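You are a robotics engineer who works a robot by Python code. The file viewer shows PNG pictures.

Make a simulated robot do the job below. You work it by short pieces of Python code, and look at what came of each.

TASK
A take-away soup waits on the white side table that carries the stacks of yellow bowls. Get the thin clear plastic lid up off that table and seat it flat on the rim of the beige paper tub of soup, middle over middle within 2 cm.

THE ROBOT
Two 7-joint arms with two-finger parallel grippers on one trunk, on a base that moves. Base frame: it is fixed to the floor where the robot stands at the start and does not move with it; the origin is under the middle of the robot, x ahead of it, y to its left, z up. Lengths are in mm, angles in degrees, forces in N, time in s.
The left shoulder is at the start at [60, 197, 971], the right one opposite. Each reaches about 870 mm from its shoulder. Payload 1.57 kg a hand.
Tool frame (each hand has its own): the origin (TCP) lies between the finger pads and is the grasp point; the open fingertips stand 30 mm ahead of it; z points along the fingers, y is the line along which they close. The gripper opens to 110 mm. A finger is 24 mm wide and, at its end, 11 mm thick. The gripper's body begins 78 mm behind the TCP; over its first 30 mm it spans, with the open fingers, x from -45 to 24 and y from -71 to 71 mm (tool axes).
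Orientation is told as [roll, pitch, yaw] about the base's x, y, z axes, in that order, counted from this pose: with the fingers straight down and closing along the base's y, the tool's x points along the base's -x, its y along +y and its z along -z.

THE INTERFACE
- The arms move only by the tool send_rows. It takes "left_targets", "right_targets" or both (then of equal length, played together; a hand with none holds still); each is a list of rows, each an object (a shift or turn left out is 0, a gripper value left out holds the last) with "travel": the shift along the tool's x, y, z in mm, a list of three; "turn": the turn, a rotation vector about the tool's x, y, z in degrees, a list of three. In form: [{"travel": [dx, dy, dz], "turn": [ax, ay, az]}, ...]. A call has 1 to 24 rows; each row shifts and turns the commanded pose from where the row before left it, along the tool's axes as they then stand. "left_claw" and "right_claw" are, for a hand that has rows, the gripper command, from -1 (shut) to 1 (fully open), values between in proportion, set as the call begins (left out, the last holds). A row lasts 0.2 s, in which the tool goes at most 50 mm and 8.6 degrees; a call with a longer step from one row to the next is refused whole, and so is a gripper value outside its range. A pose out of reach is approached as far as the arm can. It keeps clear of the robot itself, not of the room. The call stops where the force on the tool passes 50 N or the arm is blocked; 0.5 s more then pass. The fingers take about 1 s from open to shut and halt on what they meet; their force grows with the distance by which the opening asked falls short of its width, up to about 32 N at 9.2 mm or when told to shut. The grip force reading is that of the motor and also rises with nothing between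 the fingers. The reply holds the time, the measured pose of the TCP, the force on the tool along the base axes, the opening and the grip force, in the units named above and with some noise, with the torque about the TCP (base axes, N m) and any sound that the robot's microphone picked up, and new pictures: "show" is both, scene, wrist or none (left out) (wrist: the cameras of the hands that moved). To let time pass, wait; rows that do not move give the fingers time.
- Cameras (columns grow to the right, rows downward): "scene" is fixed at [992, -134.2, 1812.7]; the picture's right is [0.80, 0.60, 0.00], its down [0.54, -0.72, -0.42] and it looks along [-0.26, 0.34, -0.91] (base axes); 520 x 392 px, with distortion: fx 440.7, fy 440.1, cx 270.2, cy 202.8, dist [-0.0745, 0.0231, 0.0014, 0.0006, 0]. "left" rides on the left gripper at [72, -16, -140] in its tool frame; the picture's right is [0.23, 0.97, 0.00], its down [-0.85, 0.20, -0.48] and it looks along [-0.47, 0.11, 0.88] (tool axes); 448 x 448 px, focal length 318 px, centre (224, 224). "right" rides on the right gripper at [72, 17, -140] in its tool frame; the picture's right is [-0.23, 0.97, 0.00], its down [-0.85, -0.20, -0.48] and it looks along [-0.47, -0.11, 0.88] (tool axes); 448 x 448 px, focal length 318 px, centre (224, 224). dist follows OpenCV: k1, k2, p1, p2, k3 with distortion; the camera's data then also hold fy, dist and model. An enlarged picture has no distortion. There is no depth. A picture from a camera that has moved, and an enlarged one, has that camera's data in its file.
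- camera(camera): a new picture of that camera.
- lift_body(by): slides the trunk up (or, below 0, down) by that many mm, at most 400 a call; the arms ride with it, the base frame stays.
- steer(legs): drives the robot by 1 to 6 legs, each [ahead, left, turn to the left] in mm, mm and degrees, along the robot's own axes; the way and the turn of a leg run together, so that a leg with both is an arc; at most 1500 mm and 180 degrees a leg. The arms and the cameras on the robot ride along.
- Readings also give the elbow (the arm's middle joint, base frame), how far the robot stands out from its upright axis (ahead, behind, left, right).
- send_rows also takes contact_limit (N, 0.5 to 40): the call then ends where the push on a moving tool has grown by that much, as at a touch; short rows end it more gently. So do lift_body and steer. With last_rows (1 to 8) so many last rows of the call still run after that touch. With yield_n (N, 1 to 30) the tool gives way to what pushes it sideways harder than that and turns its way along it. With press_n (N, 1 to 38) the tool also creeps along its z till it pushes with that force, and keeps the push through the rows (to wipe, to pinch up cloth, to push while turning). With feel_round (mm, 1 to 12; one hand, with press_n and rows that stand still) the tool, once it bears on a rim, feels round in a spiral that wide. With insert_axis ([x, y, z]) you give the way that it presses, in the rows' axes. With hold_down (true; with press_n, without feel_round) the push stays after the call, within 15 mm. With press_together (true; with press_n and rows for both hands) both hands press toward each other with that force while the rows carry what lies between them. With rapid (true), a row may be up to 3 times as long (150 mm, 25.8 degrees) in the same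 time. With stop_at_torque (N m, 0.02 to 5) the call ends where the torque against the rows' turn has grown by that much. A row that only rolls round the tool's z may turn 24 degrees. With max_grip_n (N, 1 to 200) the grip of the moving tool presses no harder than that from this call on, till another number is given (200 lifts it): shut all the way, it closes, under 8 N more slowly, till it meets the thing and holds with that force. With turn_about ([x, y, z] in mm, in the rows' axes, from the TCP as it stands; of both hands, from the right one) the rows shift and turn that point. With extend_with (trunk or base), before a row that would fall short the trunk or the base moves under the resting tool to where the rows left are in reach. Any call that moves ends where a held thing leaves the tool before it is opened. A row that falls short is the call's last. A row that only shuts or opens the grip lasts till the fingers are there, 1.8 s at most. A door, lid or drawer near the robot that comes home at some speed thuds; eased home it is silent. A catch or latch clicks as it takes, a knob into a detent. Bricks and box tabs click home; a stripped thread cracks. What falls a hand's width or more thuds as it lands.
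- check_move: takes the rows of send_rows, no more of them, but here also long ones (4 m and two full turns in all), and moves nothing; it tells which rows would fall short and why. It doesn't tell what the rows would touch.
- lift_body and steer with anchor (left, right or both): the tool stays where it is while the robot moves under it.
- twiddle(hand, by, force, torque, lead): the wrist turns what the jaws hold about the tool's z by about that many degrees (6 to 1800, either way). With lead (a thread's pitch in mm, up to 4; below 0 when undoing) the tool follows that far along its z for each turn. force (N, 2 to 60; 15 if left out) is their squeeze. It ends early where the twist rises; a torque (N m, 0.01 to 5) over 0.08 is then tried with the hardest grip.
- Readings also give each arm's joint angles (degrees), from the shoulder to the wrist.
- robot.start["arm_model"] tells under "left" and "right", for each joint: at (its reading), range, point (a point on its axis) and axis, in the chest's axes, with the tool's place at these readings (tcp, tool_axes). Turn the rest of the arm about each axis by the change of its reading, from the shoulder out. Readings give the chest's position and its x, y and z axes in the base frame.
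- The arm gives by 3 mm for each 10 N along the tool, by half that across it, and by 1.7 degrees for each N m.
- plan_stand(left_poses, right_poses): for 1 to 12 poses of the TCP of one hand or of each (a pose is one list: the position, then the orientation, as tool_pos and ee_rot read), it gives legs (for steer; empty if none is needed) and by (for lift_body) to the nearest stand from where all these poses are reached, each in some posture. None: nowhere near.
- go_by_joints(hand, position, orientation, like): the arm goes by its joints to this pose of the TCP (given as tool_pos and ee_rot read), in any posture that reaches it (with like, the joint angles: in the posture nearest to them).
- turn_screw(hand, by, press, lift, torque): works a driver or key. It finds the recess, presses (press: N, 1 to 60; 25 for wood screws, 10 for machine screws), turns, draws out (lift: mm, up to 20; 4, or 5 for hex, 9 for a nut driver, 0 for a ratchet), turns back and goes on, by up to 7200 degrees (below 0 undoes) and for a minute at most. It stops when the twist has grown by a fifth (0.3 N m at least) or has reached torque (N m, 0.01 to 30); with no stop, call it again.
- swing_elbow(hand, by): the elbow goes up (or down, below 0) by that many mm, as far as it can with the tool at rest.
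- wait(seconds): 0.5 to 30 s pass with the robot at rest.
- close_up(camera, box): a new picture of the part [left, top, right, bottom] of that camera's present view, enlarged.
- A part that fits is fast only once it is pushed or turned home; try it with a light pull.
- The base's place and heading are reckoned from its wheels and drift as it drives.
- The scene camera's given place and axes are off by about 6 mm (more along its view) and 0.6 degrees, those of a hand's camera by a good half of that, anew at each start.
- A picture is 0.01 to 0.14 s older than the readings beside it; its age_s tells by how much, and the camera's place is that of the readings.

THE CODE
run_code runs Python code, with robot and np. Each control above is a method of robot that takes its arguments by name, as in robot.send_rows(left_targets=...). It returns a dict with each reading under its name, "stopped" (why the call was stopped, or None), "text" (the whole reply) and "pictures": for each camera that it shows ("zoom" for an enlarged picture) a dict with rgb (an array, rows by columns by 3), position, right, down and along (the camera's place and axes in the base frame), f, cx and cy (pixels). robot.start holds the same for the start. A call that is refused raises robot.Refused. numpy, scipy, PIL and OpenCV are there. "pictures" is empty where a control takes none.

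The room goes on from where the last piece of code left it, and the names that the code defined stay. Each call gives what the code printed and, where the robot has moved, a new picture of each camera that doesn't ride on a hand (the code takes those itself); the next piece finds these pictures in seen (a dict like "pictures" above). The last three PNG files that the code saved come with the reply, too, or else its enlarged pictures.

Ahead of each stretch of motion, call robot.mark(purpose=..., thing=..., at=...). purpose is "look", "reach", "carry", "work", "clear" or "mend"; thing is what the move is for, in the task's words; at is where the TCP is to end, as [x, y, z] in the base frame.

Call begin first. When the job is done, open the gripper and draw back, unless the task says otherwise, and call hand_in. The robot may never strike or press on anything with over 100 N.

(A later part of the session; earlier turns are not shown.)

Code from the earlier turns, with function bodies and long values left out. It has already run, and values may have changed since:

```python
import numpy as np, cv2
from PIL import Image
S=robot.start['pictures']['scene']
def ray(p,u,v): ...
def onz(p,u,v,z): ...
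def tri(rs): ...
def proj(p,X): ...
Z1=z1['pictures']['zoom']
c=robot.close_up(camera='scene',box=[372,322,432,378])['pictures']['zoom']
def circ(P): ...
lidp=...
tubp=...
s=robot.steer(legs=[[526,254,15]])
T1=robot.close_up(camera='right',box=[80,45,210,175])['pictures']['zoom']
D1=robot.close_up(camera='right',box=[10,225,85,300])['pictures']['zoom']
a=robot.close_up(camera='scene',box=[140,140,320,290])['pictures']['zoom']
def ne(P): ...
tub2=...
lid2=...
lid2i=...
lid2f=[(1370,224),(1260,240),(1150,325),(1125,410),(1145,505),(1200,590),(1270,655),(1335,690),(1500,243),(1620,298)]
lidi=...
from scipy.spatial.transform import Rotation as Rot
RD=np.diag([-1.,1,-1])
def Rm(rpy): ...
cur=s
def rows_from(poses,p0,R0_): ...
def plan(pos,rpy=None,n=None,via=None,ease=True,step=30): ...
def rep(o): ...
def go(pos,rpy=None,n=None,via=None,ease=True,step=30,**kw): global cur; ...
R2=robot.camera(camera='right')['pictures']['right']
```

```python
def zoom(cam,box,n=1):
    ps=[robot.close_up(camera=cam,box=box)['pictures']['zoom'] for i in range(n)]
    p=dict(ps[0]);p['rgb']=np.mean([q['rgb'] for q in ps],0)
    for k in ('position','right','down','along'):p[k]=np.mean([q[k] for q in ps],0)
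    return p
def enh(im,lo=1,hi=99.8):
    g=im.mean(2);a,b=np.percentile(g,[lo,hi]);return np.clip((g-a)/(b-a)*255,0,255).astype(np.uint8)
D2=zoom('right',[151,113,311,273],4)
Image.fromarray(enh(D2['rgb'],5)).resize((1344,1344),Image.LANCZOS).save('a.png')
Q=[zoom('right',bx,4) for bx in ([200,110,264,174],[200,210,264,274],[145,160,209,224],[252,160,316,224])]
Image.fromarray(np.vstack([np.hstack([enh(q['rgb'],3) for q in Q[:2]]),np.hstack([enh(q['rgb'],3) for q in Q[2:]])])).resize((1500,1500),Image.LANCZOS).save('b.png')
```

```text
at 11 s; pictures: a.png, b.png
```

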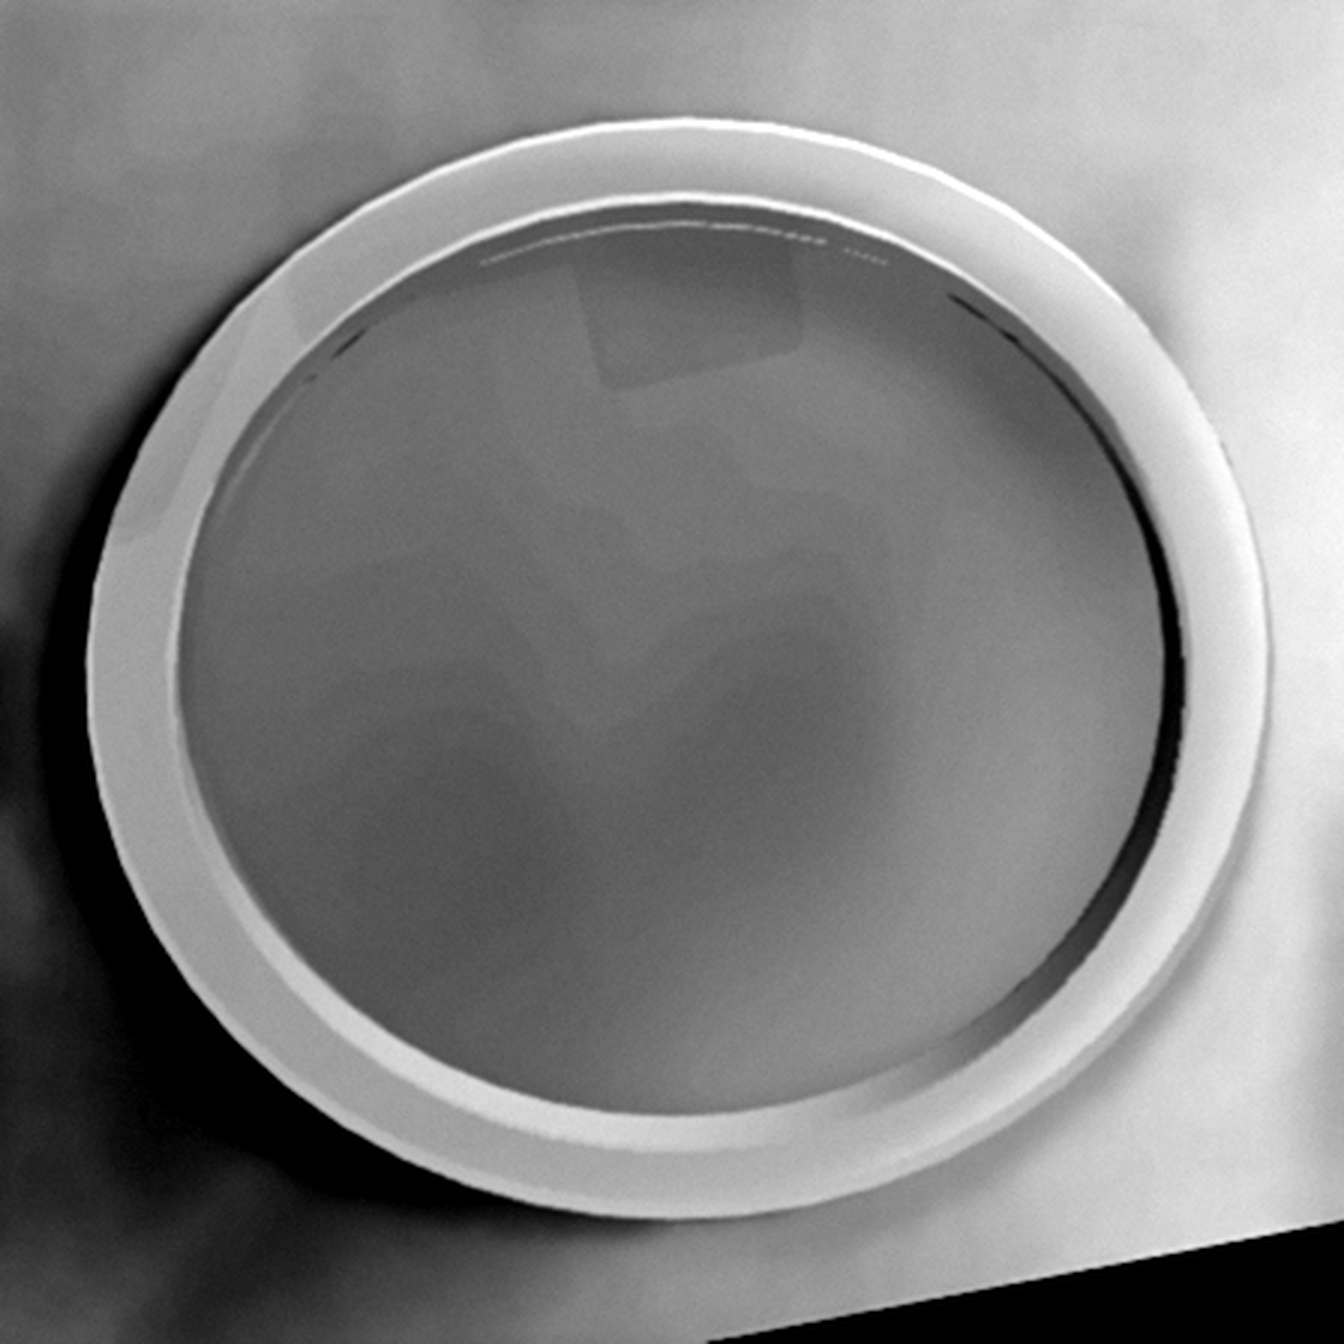

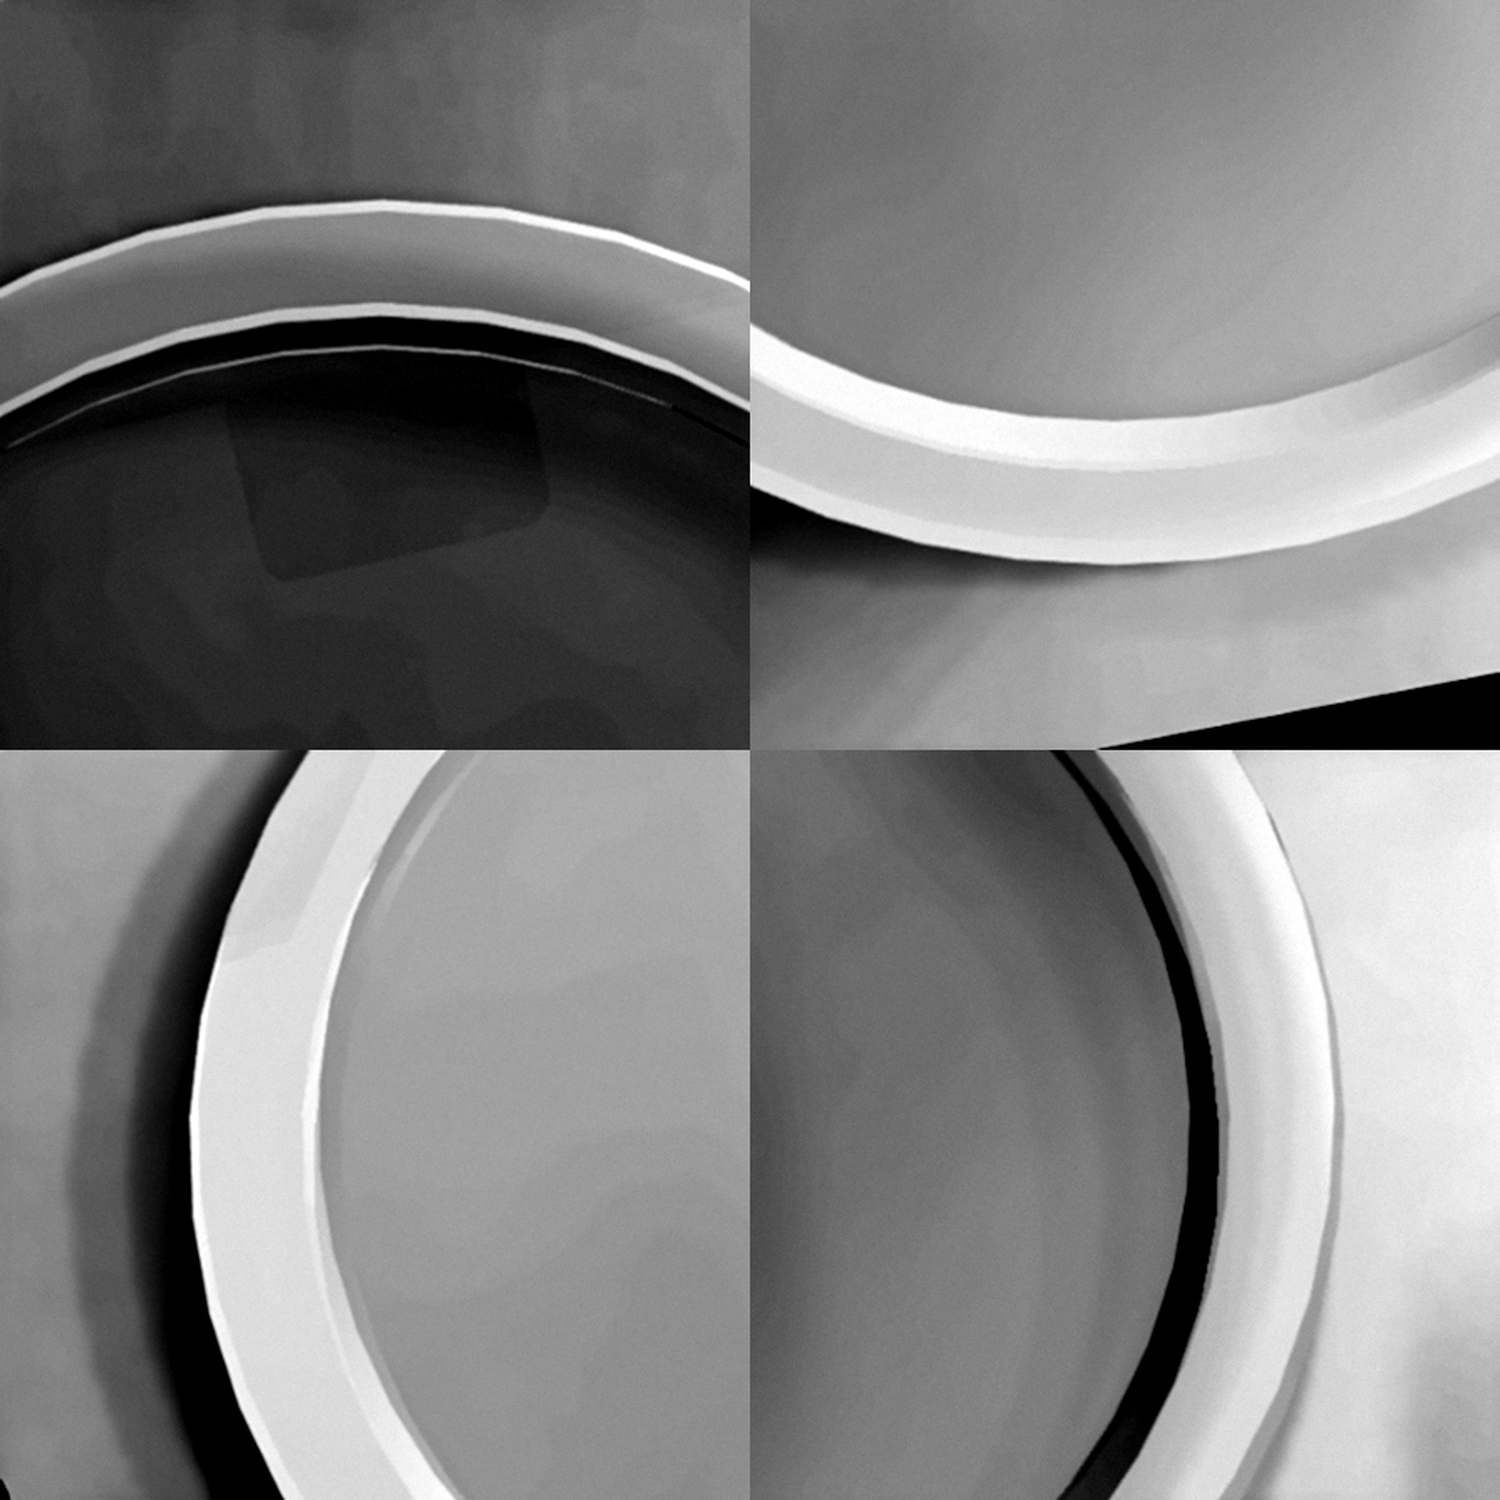

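```python
lid3=[(687,117),(520,139),(363,206),(237,308),(141,438),(93,590),(86,667),(120,870),(205,1012),(345,1130),(520,1203),(680,1220),(890,1188),(1070,1090),(1195,945),(1259,760),(1266,650),(1222,450),(1120,296),(1010,205),(858,138)]
lid3i=[(686,203),(545,223),(410,277),(300,367),(215,490),(179,640),(190,800),(255,945),(380,1060),(540,1135),(680,1150),(850,1122),(1010,1035),(1110,920),(1170,790),(1185,660),(1148,490),(1060,360),(955,275),(830,222)]
lid3f=[(240,890),(320,990),(440,1067),(560,1104),(680,1115),(850,1090),(990,1015),(1085,915),(1145,790),(1163,660),(1135,505)]
for z in (780,785,790,795,800,805):
    print(z,'lid',circ([onz(D1,(u-896)/2,v/2,z) for u,v in lid2])[:2],circ([onz(D2,u/3,v/3,z) for u,v in lid3])[:2],'in',circ([onz(D2,u/3,v/3,z) for u,v in lid3i])[:2],'floor',circ([onz(D2,u/3,v/3,z) for u,v in lid3f])[:2])
print(circ([onz(D2,u/3,v/3,795) for u,v in lid3]))
# fingertips in tool frame
Rt=Rm(cur['right_ee_rot']);pt=np.array(cur['right_tool_pos'])
def tocam(p,o):
    Rt=Rm(o['right_ee_rot']);pt=np.array(o['right_tool_pos']);q=dict(p)
    q['position']=Rt.T@(p['position']-pt)
    for k in('right','down','along'):q[k]=Rt.T@p[k]
    return q
RT=tocam(R2,cur);print({k:RT[k] for k in ('position','right','down','along')})
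for u,v in [(266,392),(293,456),(643,307),(648,374)]:print(onz(RT,u/2,v/2,30).round(1))
F=[zoom('right',bx,2) for bx in ([80,180,170,270],[300,135,390,225])]
Image.fromarray(np.hstack([enh(q['rgb'],1,60) for q in F])).resize((1792,896),Image.LANCZOS).save('a.png')
sc=zoom('scene',[365,300,445,380],2);Image.fromarray(sc['rgb'].astype(np.uint8)).resize((1040,784),Image.LANCZOS).save('b.png')
```

```text
780 lid (array([1165.7,  135.8]), np.float64(116.6)) (array([1160.9,  143.3]), np.float64(118.7)) in (array([1160. ,  143.6]), np.float64(101.5)) floor (array([1158.1,  143.3]), np.float64(97.7))
785 lid (array([1162. ,  138.9]), np.float64(115.3)) (array([1158.7,  143.7]), np.float64(116.3)) in (array([1157.8,  144. ]), np.float64(99.4)) floor (array([1156. ,  143.7]), np.float64(95.7))
790 lid (array([1158.2,  142.1]), np.float64(113.9)) (array([1156.5,  144. ]), np.float64(113.8)) in (array([1155.6,  144.4]), np.float64(97.3)) floor (array([1153.8,  144.1]), np.float64(93.7))
795 lid (array([1154.4,  145.2]), np.float64(112.6)) (array([1154.3,  144.4]), np.float64(111.4)) in (array([1153.4,  144.7]), np.float64(95.2)) floor (array([1151.7,  144.5]), np.float64(91.7))
800 lid (array([1150.7,  148.3]), np.float64(111.2)) (array([1152.1,  144.8]), np.float64(109.0)) in (array([1151.2,  145.1]), np.float64(93.2)) floor (array([1149.5,  144.8]), np.float64(89.7))
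805 lid (array([1146.9,  151.5]), np.float64(109.9)) (array([1149.9,  145.2]), np.float64(106.6)) in (array([1149.1,  145.5]), np.float64(91.1)) floor (array([1147.4,  145.2]), np.float64(87.7))
(array([1154.3,  144.4]), np.float64(111.4), array([ 0.3,  0.3,  0.1, -0.2, -0. , -0.4, -0.4, -0. ,  0.1, -0. ,  0. ,
       -0.1,  0.5,  0.7,  0.2, -0.7, -0.9, -0.5,  0. ,  0.4,  0.5]))
{'position': array([  73.12706839,   16.26890623, -138.90322012]), 'right': array([-0.22510695,  0.97431744, -0.00248678]), 'down': array([-0.85575221, -0.19906214, -0.4774981 ]), 'along': array([-0.46569333, -0.10524909,  0.87865252])}
[ 13.3 -50.9  30. ]
[ -8.4 -50.4  30. ]
[13.9 57.  30. ]
[-5.9 56.8 30. ]
at 11 s; pictures: a.png, b.png
```

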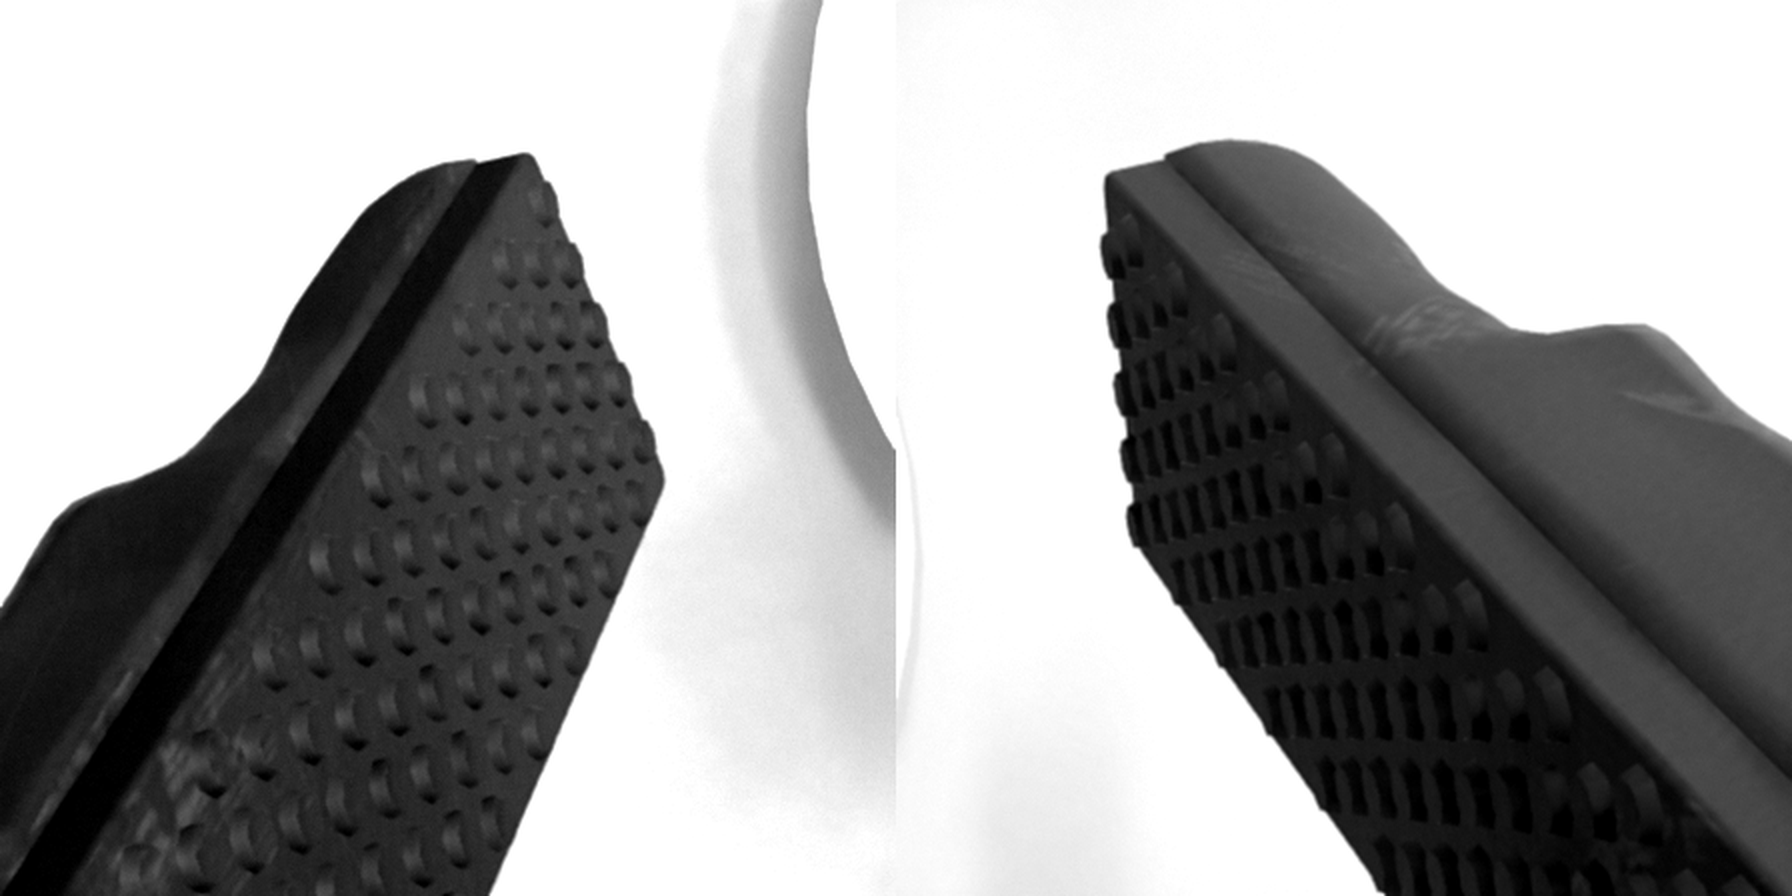

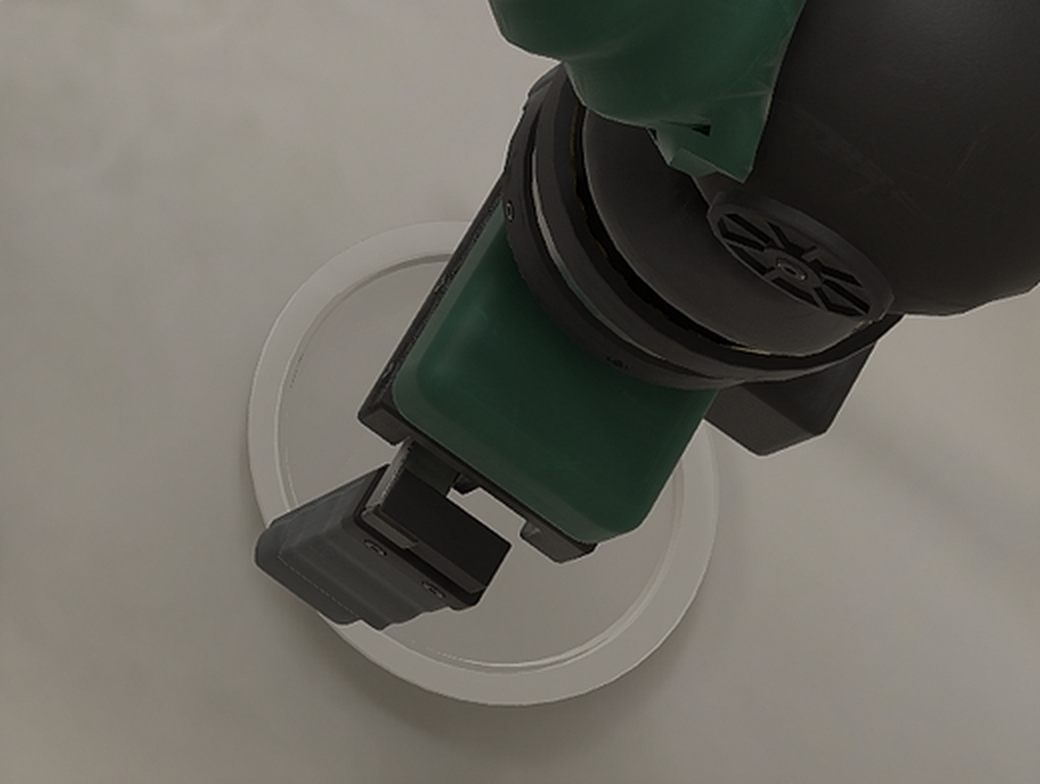

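```python
def claw(w): return w/55-1
robot.mark(purpose='reach',thing='thin clear plastic lid',at=[1156.5,191.5,821])
go([1156.5,191.5,840],[0,0,0],n=7,via=[[1156,191,870]],right_claw=claw(32))
R3=robot.camera(camera='right')['pictures']['right'];o3=cur
Image.fromarray(R3['rgb']).resize((896,896),Image.LANCZOS).save('b.png')
D3=zoom('right',[30,80,270,320],3)
Image.fromarray(enh(D3['rgb'],35)).resize((1344,1344),Image.LANCZOS).save('a.png')
```

```text
{'stopped': None, 't': 13.2, 'right_tool_pos': [1154.5, 192.1, 840.5], 'right_ee_rot': [0.4, 0.0, -0.2], 'right_force': [-0.1, 0.1, -0.5], 'right_ft_torque': [0.01, -0.01, 0.04], 'right_gripper_width': 31.9, 'right_grip_force': 0.1, 'right_joint angles': [6.8, 51.1, -3.6, 55.1, 3.3, 73.7, 4.7], 'chest position': [480.6, 307.4, 970.3]} []
at 13 s; pictures: scene, b.png, a.png
```

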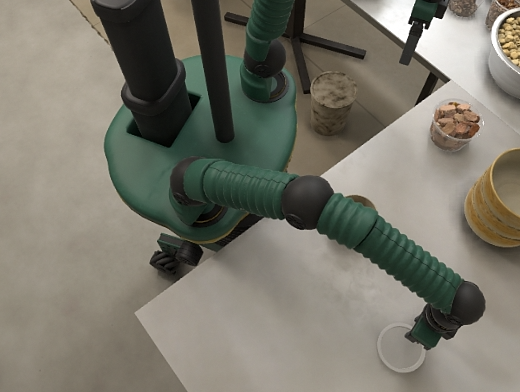

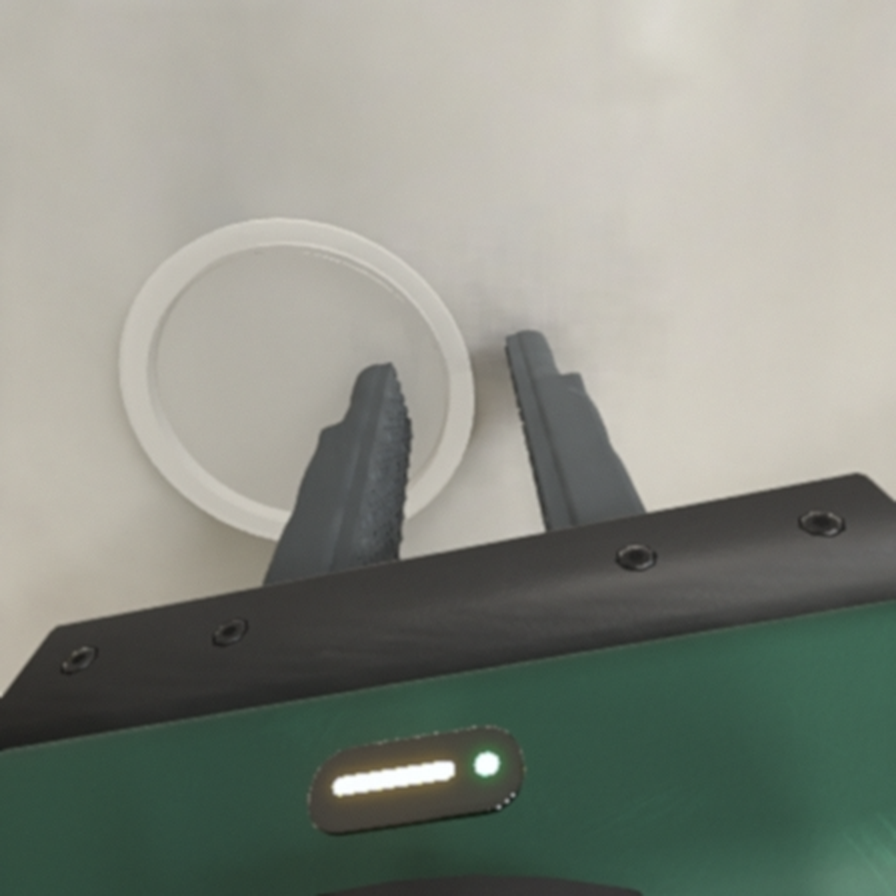

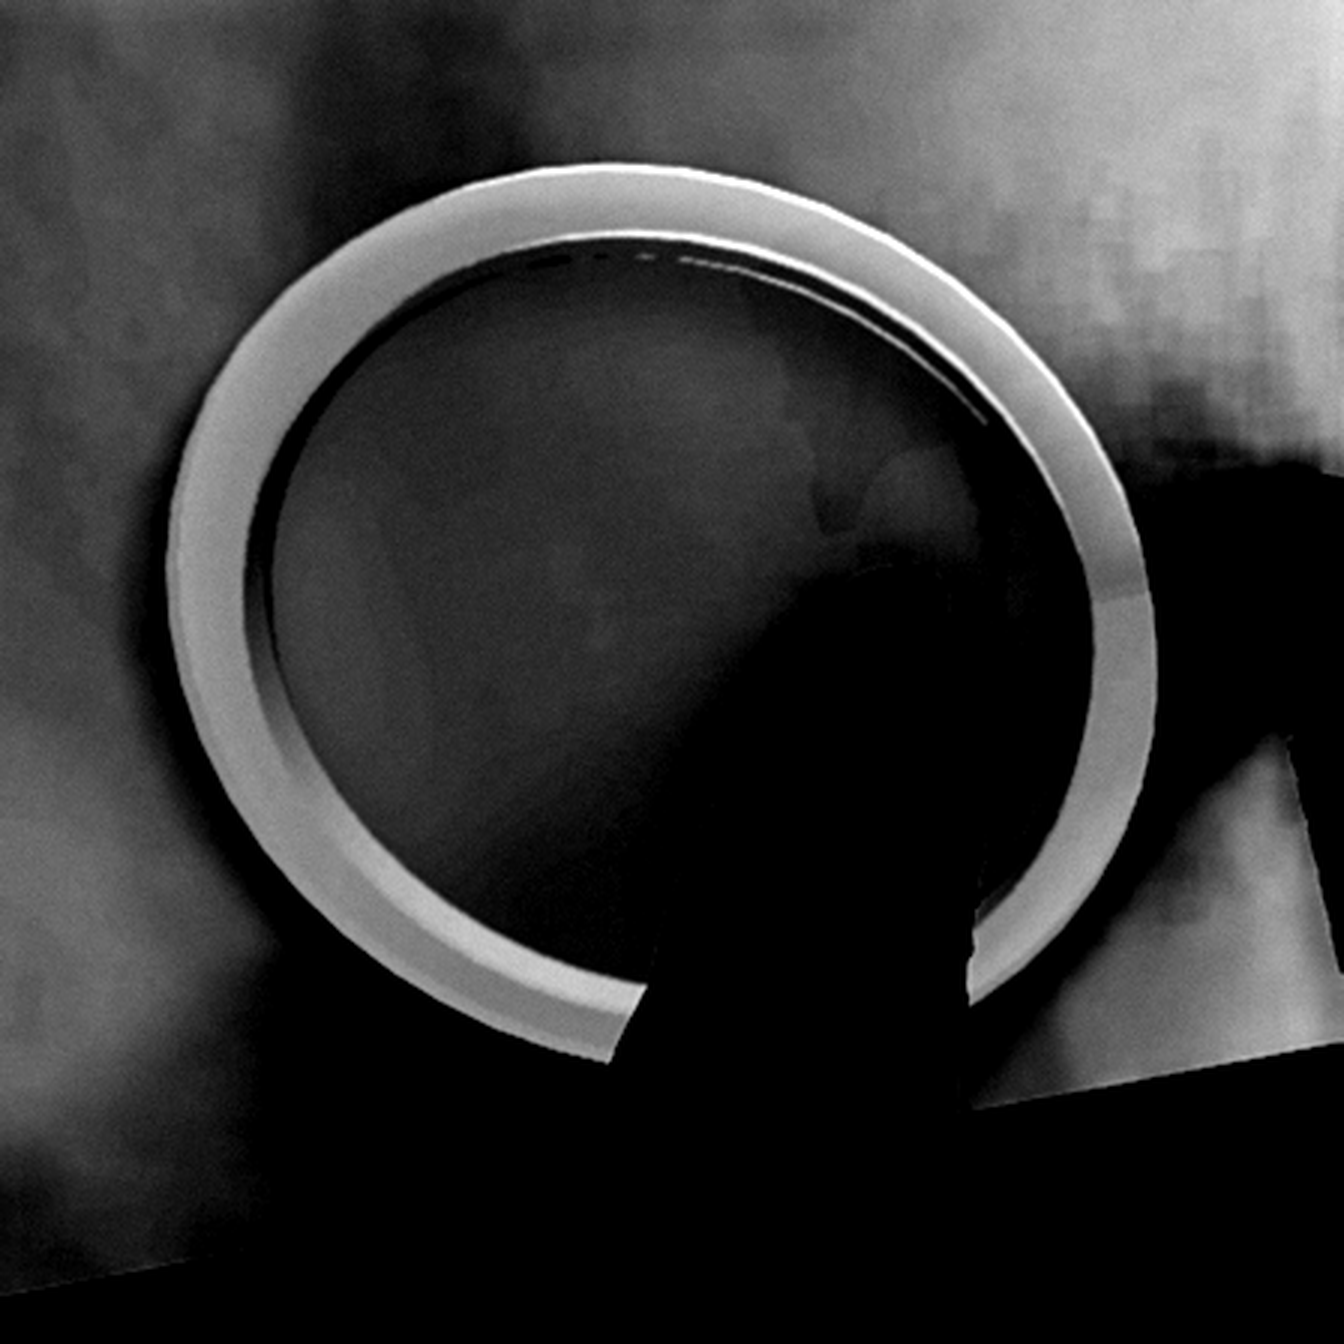

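```python
lid4=[(620,162),(470,182),(340,246),(240,340),(183,455),(166,570),(188,720),(265,855),(400,980),(520,1039),(605,1062),(975,1003),(1080,910),(1140,800),(1158,680),(1128,500),(1060,378),(960,280),(835,205),(730,173)]
for z in (790,795,800,805):
    print(z,circ([onz(D2,u/3,v/3,z) for u,v in lid3])[:2],circ([onz(D3,u/3,v/3,z) for u,v in lid4])[:2])
RT=tocam(R3,cur)
for u,v in [(390,363),(411,425),(506,339)]:print(onz(RT,u/2,v/2,32).round(1))
```

```text
790 (array([1156.5,  144. ]), np.float64(113.8)) (array([1155.8,  141.9]), np.float64(114.6))
795 (array([1154.3,  144.4]), np.float64(111.4)) (array([1153.9,  143.7]), np.float64(111.6))
800 (array([1152.1,  144.8]), np.float64(109.0)) (array([1151.9,  145.4]), np.float64(108.5))
805 (array([1149.9,  145.2]), np.float64(106.6)) (array([1150. ,  147.1]), np.float64(105.5))
[ 11.5 -14.9  32. ]
[ -9. -14.  32.]
[11.  18.7 32. ]
at 13 s; pictures: none, as the robot has not moved
```

```python
rows=plan([1155,192.3,824],[0,0,0],n=4,ease=False)+[{'travel':[0,0,1.2]}]*10+[{'travel':[0,0,-1.2]}]
cur=robot.send_rows(right_targets=rows,contact_limit=3,last_rows=1);rep(cur)
print(cur['text'])
R4=robot.camera(camera='right')['pictures']['right']
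Image.fromarray(R4['rgb']).resize((896,896),Image.LANCZOS).save('b.png')
sc=zoom('scene',[365,310,445,380],2);Image.fromarray(sc['rgb'].astype(np.uint8)).resize((1040,784),Image.LANCZOS).save('a.png')
```

```text
{'stopped': None, 't': 14.7, 'right_tool_pos': [1155.2, 190.9, 838.8], 'right_ee_rot': [0.4, 0.0, -0.2], 'right_force': [0.6, -0.1, 0.0], 'right_ft_torque': [0.01, -0.03, -0.01], 'right_gripper_width': 31.9, 'right_grip_force': 0.0, 'right_joint angles': [6.8, 51.2, -3.6, 55.4, 3.3, 73.3, 4.6], 'chest position': [480.6, 307.5, 970.3]} []
t: 14.7
left_tool_pos: [780.8, 721.2, 1048.1]
left_ee_rot: [0.0, 0.2, 14.6]
left_force: [0.4, 0.6, 0.6]
left_ft_torque: [0.0, 0.02, 0.02]
left_gripper_width: 109.9
left_grip_force: 0.1
left_joint angles: [17.6, 2.3, -3.7, 91.7, 0.2, 86.0, -21.3]
left_elbow: [526.3, 538.8, 1280.8]
right_tool_pos: [1155.2, 190.9, 838.8]
right_ee_rot: [0.4, 0.0, -0.2]
right_force: [0.6, -0.1, 0.0]
right_ft_torque: [0.01, -0.03, -0.01]
right_gripper_width: 31.9
right_grip_force: 0.0
right_joint angles: [6.8, 51.2, -3.6, 55.4, 3.3, 73.3, 4.6]
right_elbow: [846.3, 165.5, 1137.8]
right joints allow a turn about the tool's z of: [180.0, -190.0]
a touch in row 3; it went on from row 15
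trunk travel left (down, up): [-466.0, 524.0]
robot x, y, heading: [477.7, 306.8, 14.5]
stands out: [675.0, 320.0, 398.0, 341.0]
chest position: [480.6, 307.5, 970.3]
chest axes: [[0.9683, 0.2497, -0.0023], [-0.2497, 0.9683, -0.0001], [0.0022, 0.0007, 1.0]]
stops so far: 1
at 15 s; pictures: scene, b.png, a.png
```

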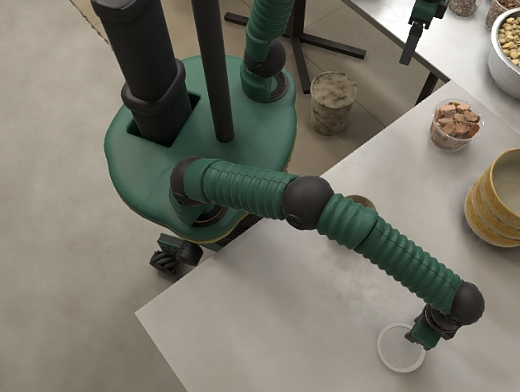

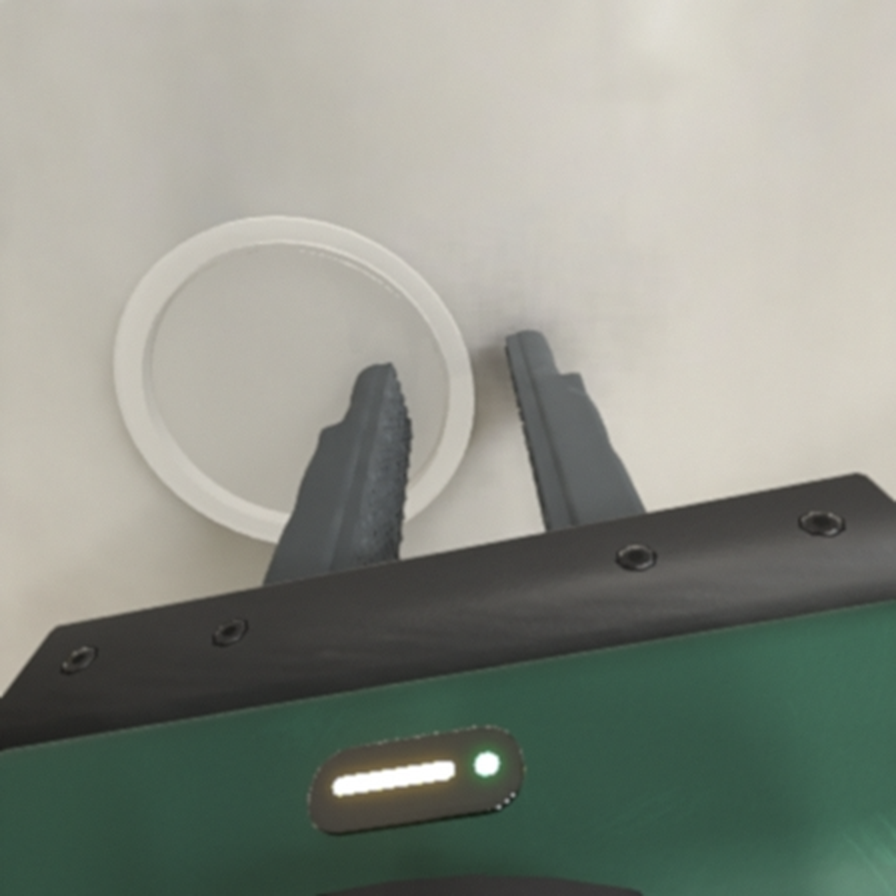

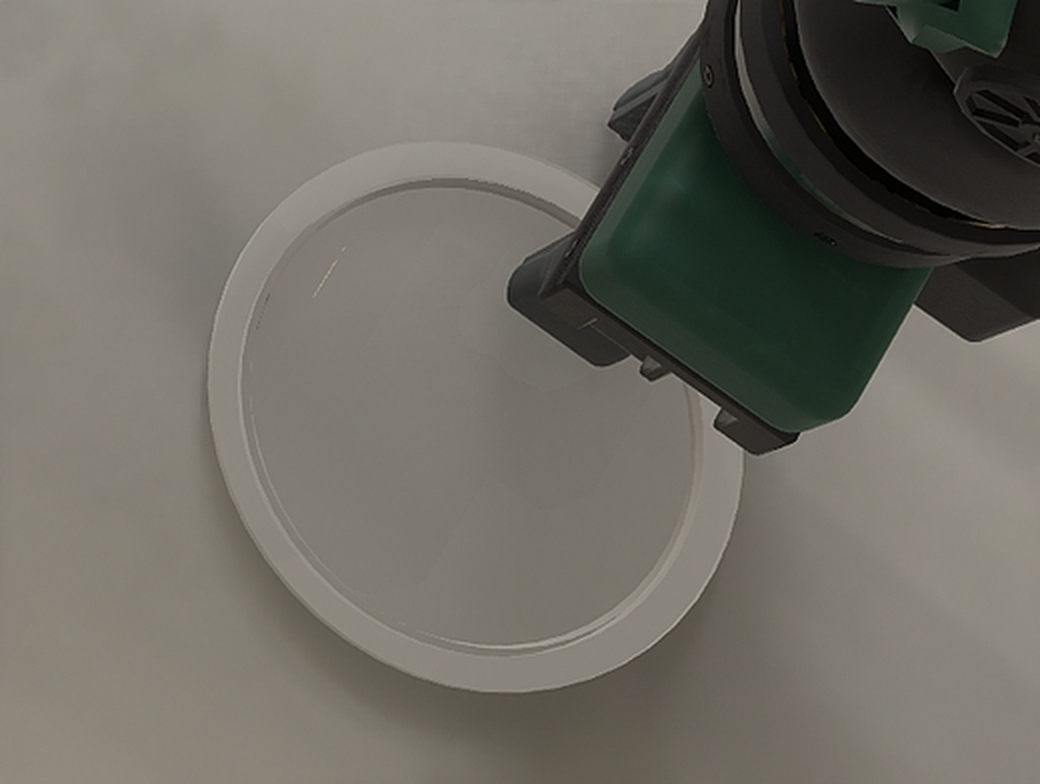

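```python
sc4=zoom('scene',[372,318,436,378],8);Image.fromarray(enh(sc4['rgb'],25,99.9)).resize((1560,1176),Image.LANCZOS).save('a.png')
D4=zoom('right',[30,80,270,320],8)
Image.fromarray(enh(D4['rgb'],23)).resize((1344,1344),Image.LANCZOS).save('b.png')
E4=zoom('right',[150,120,290,260],8)
Image.fromarray(enh(E4['rgb'],25)).resize((1344,1344),Image.LANCZOS).save('c.png')
os_=[robot.camera(camera='right') for i in range(6)]
print([o.get('right_tool_pos') for o in os_],[o.get('right_force') for o in os_]);print(D3['position'],D4['position'])
```

```text
[None, None, None, None, None, None] [None, None, None, None, None, None]
[1082.4  207.8  979.9] [1083.4  208.1  976.7]
at 15 s; pictures: a.png, b.png, c.png
```

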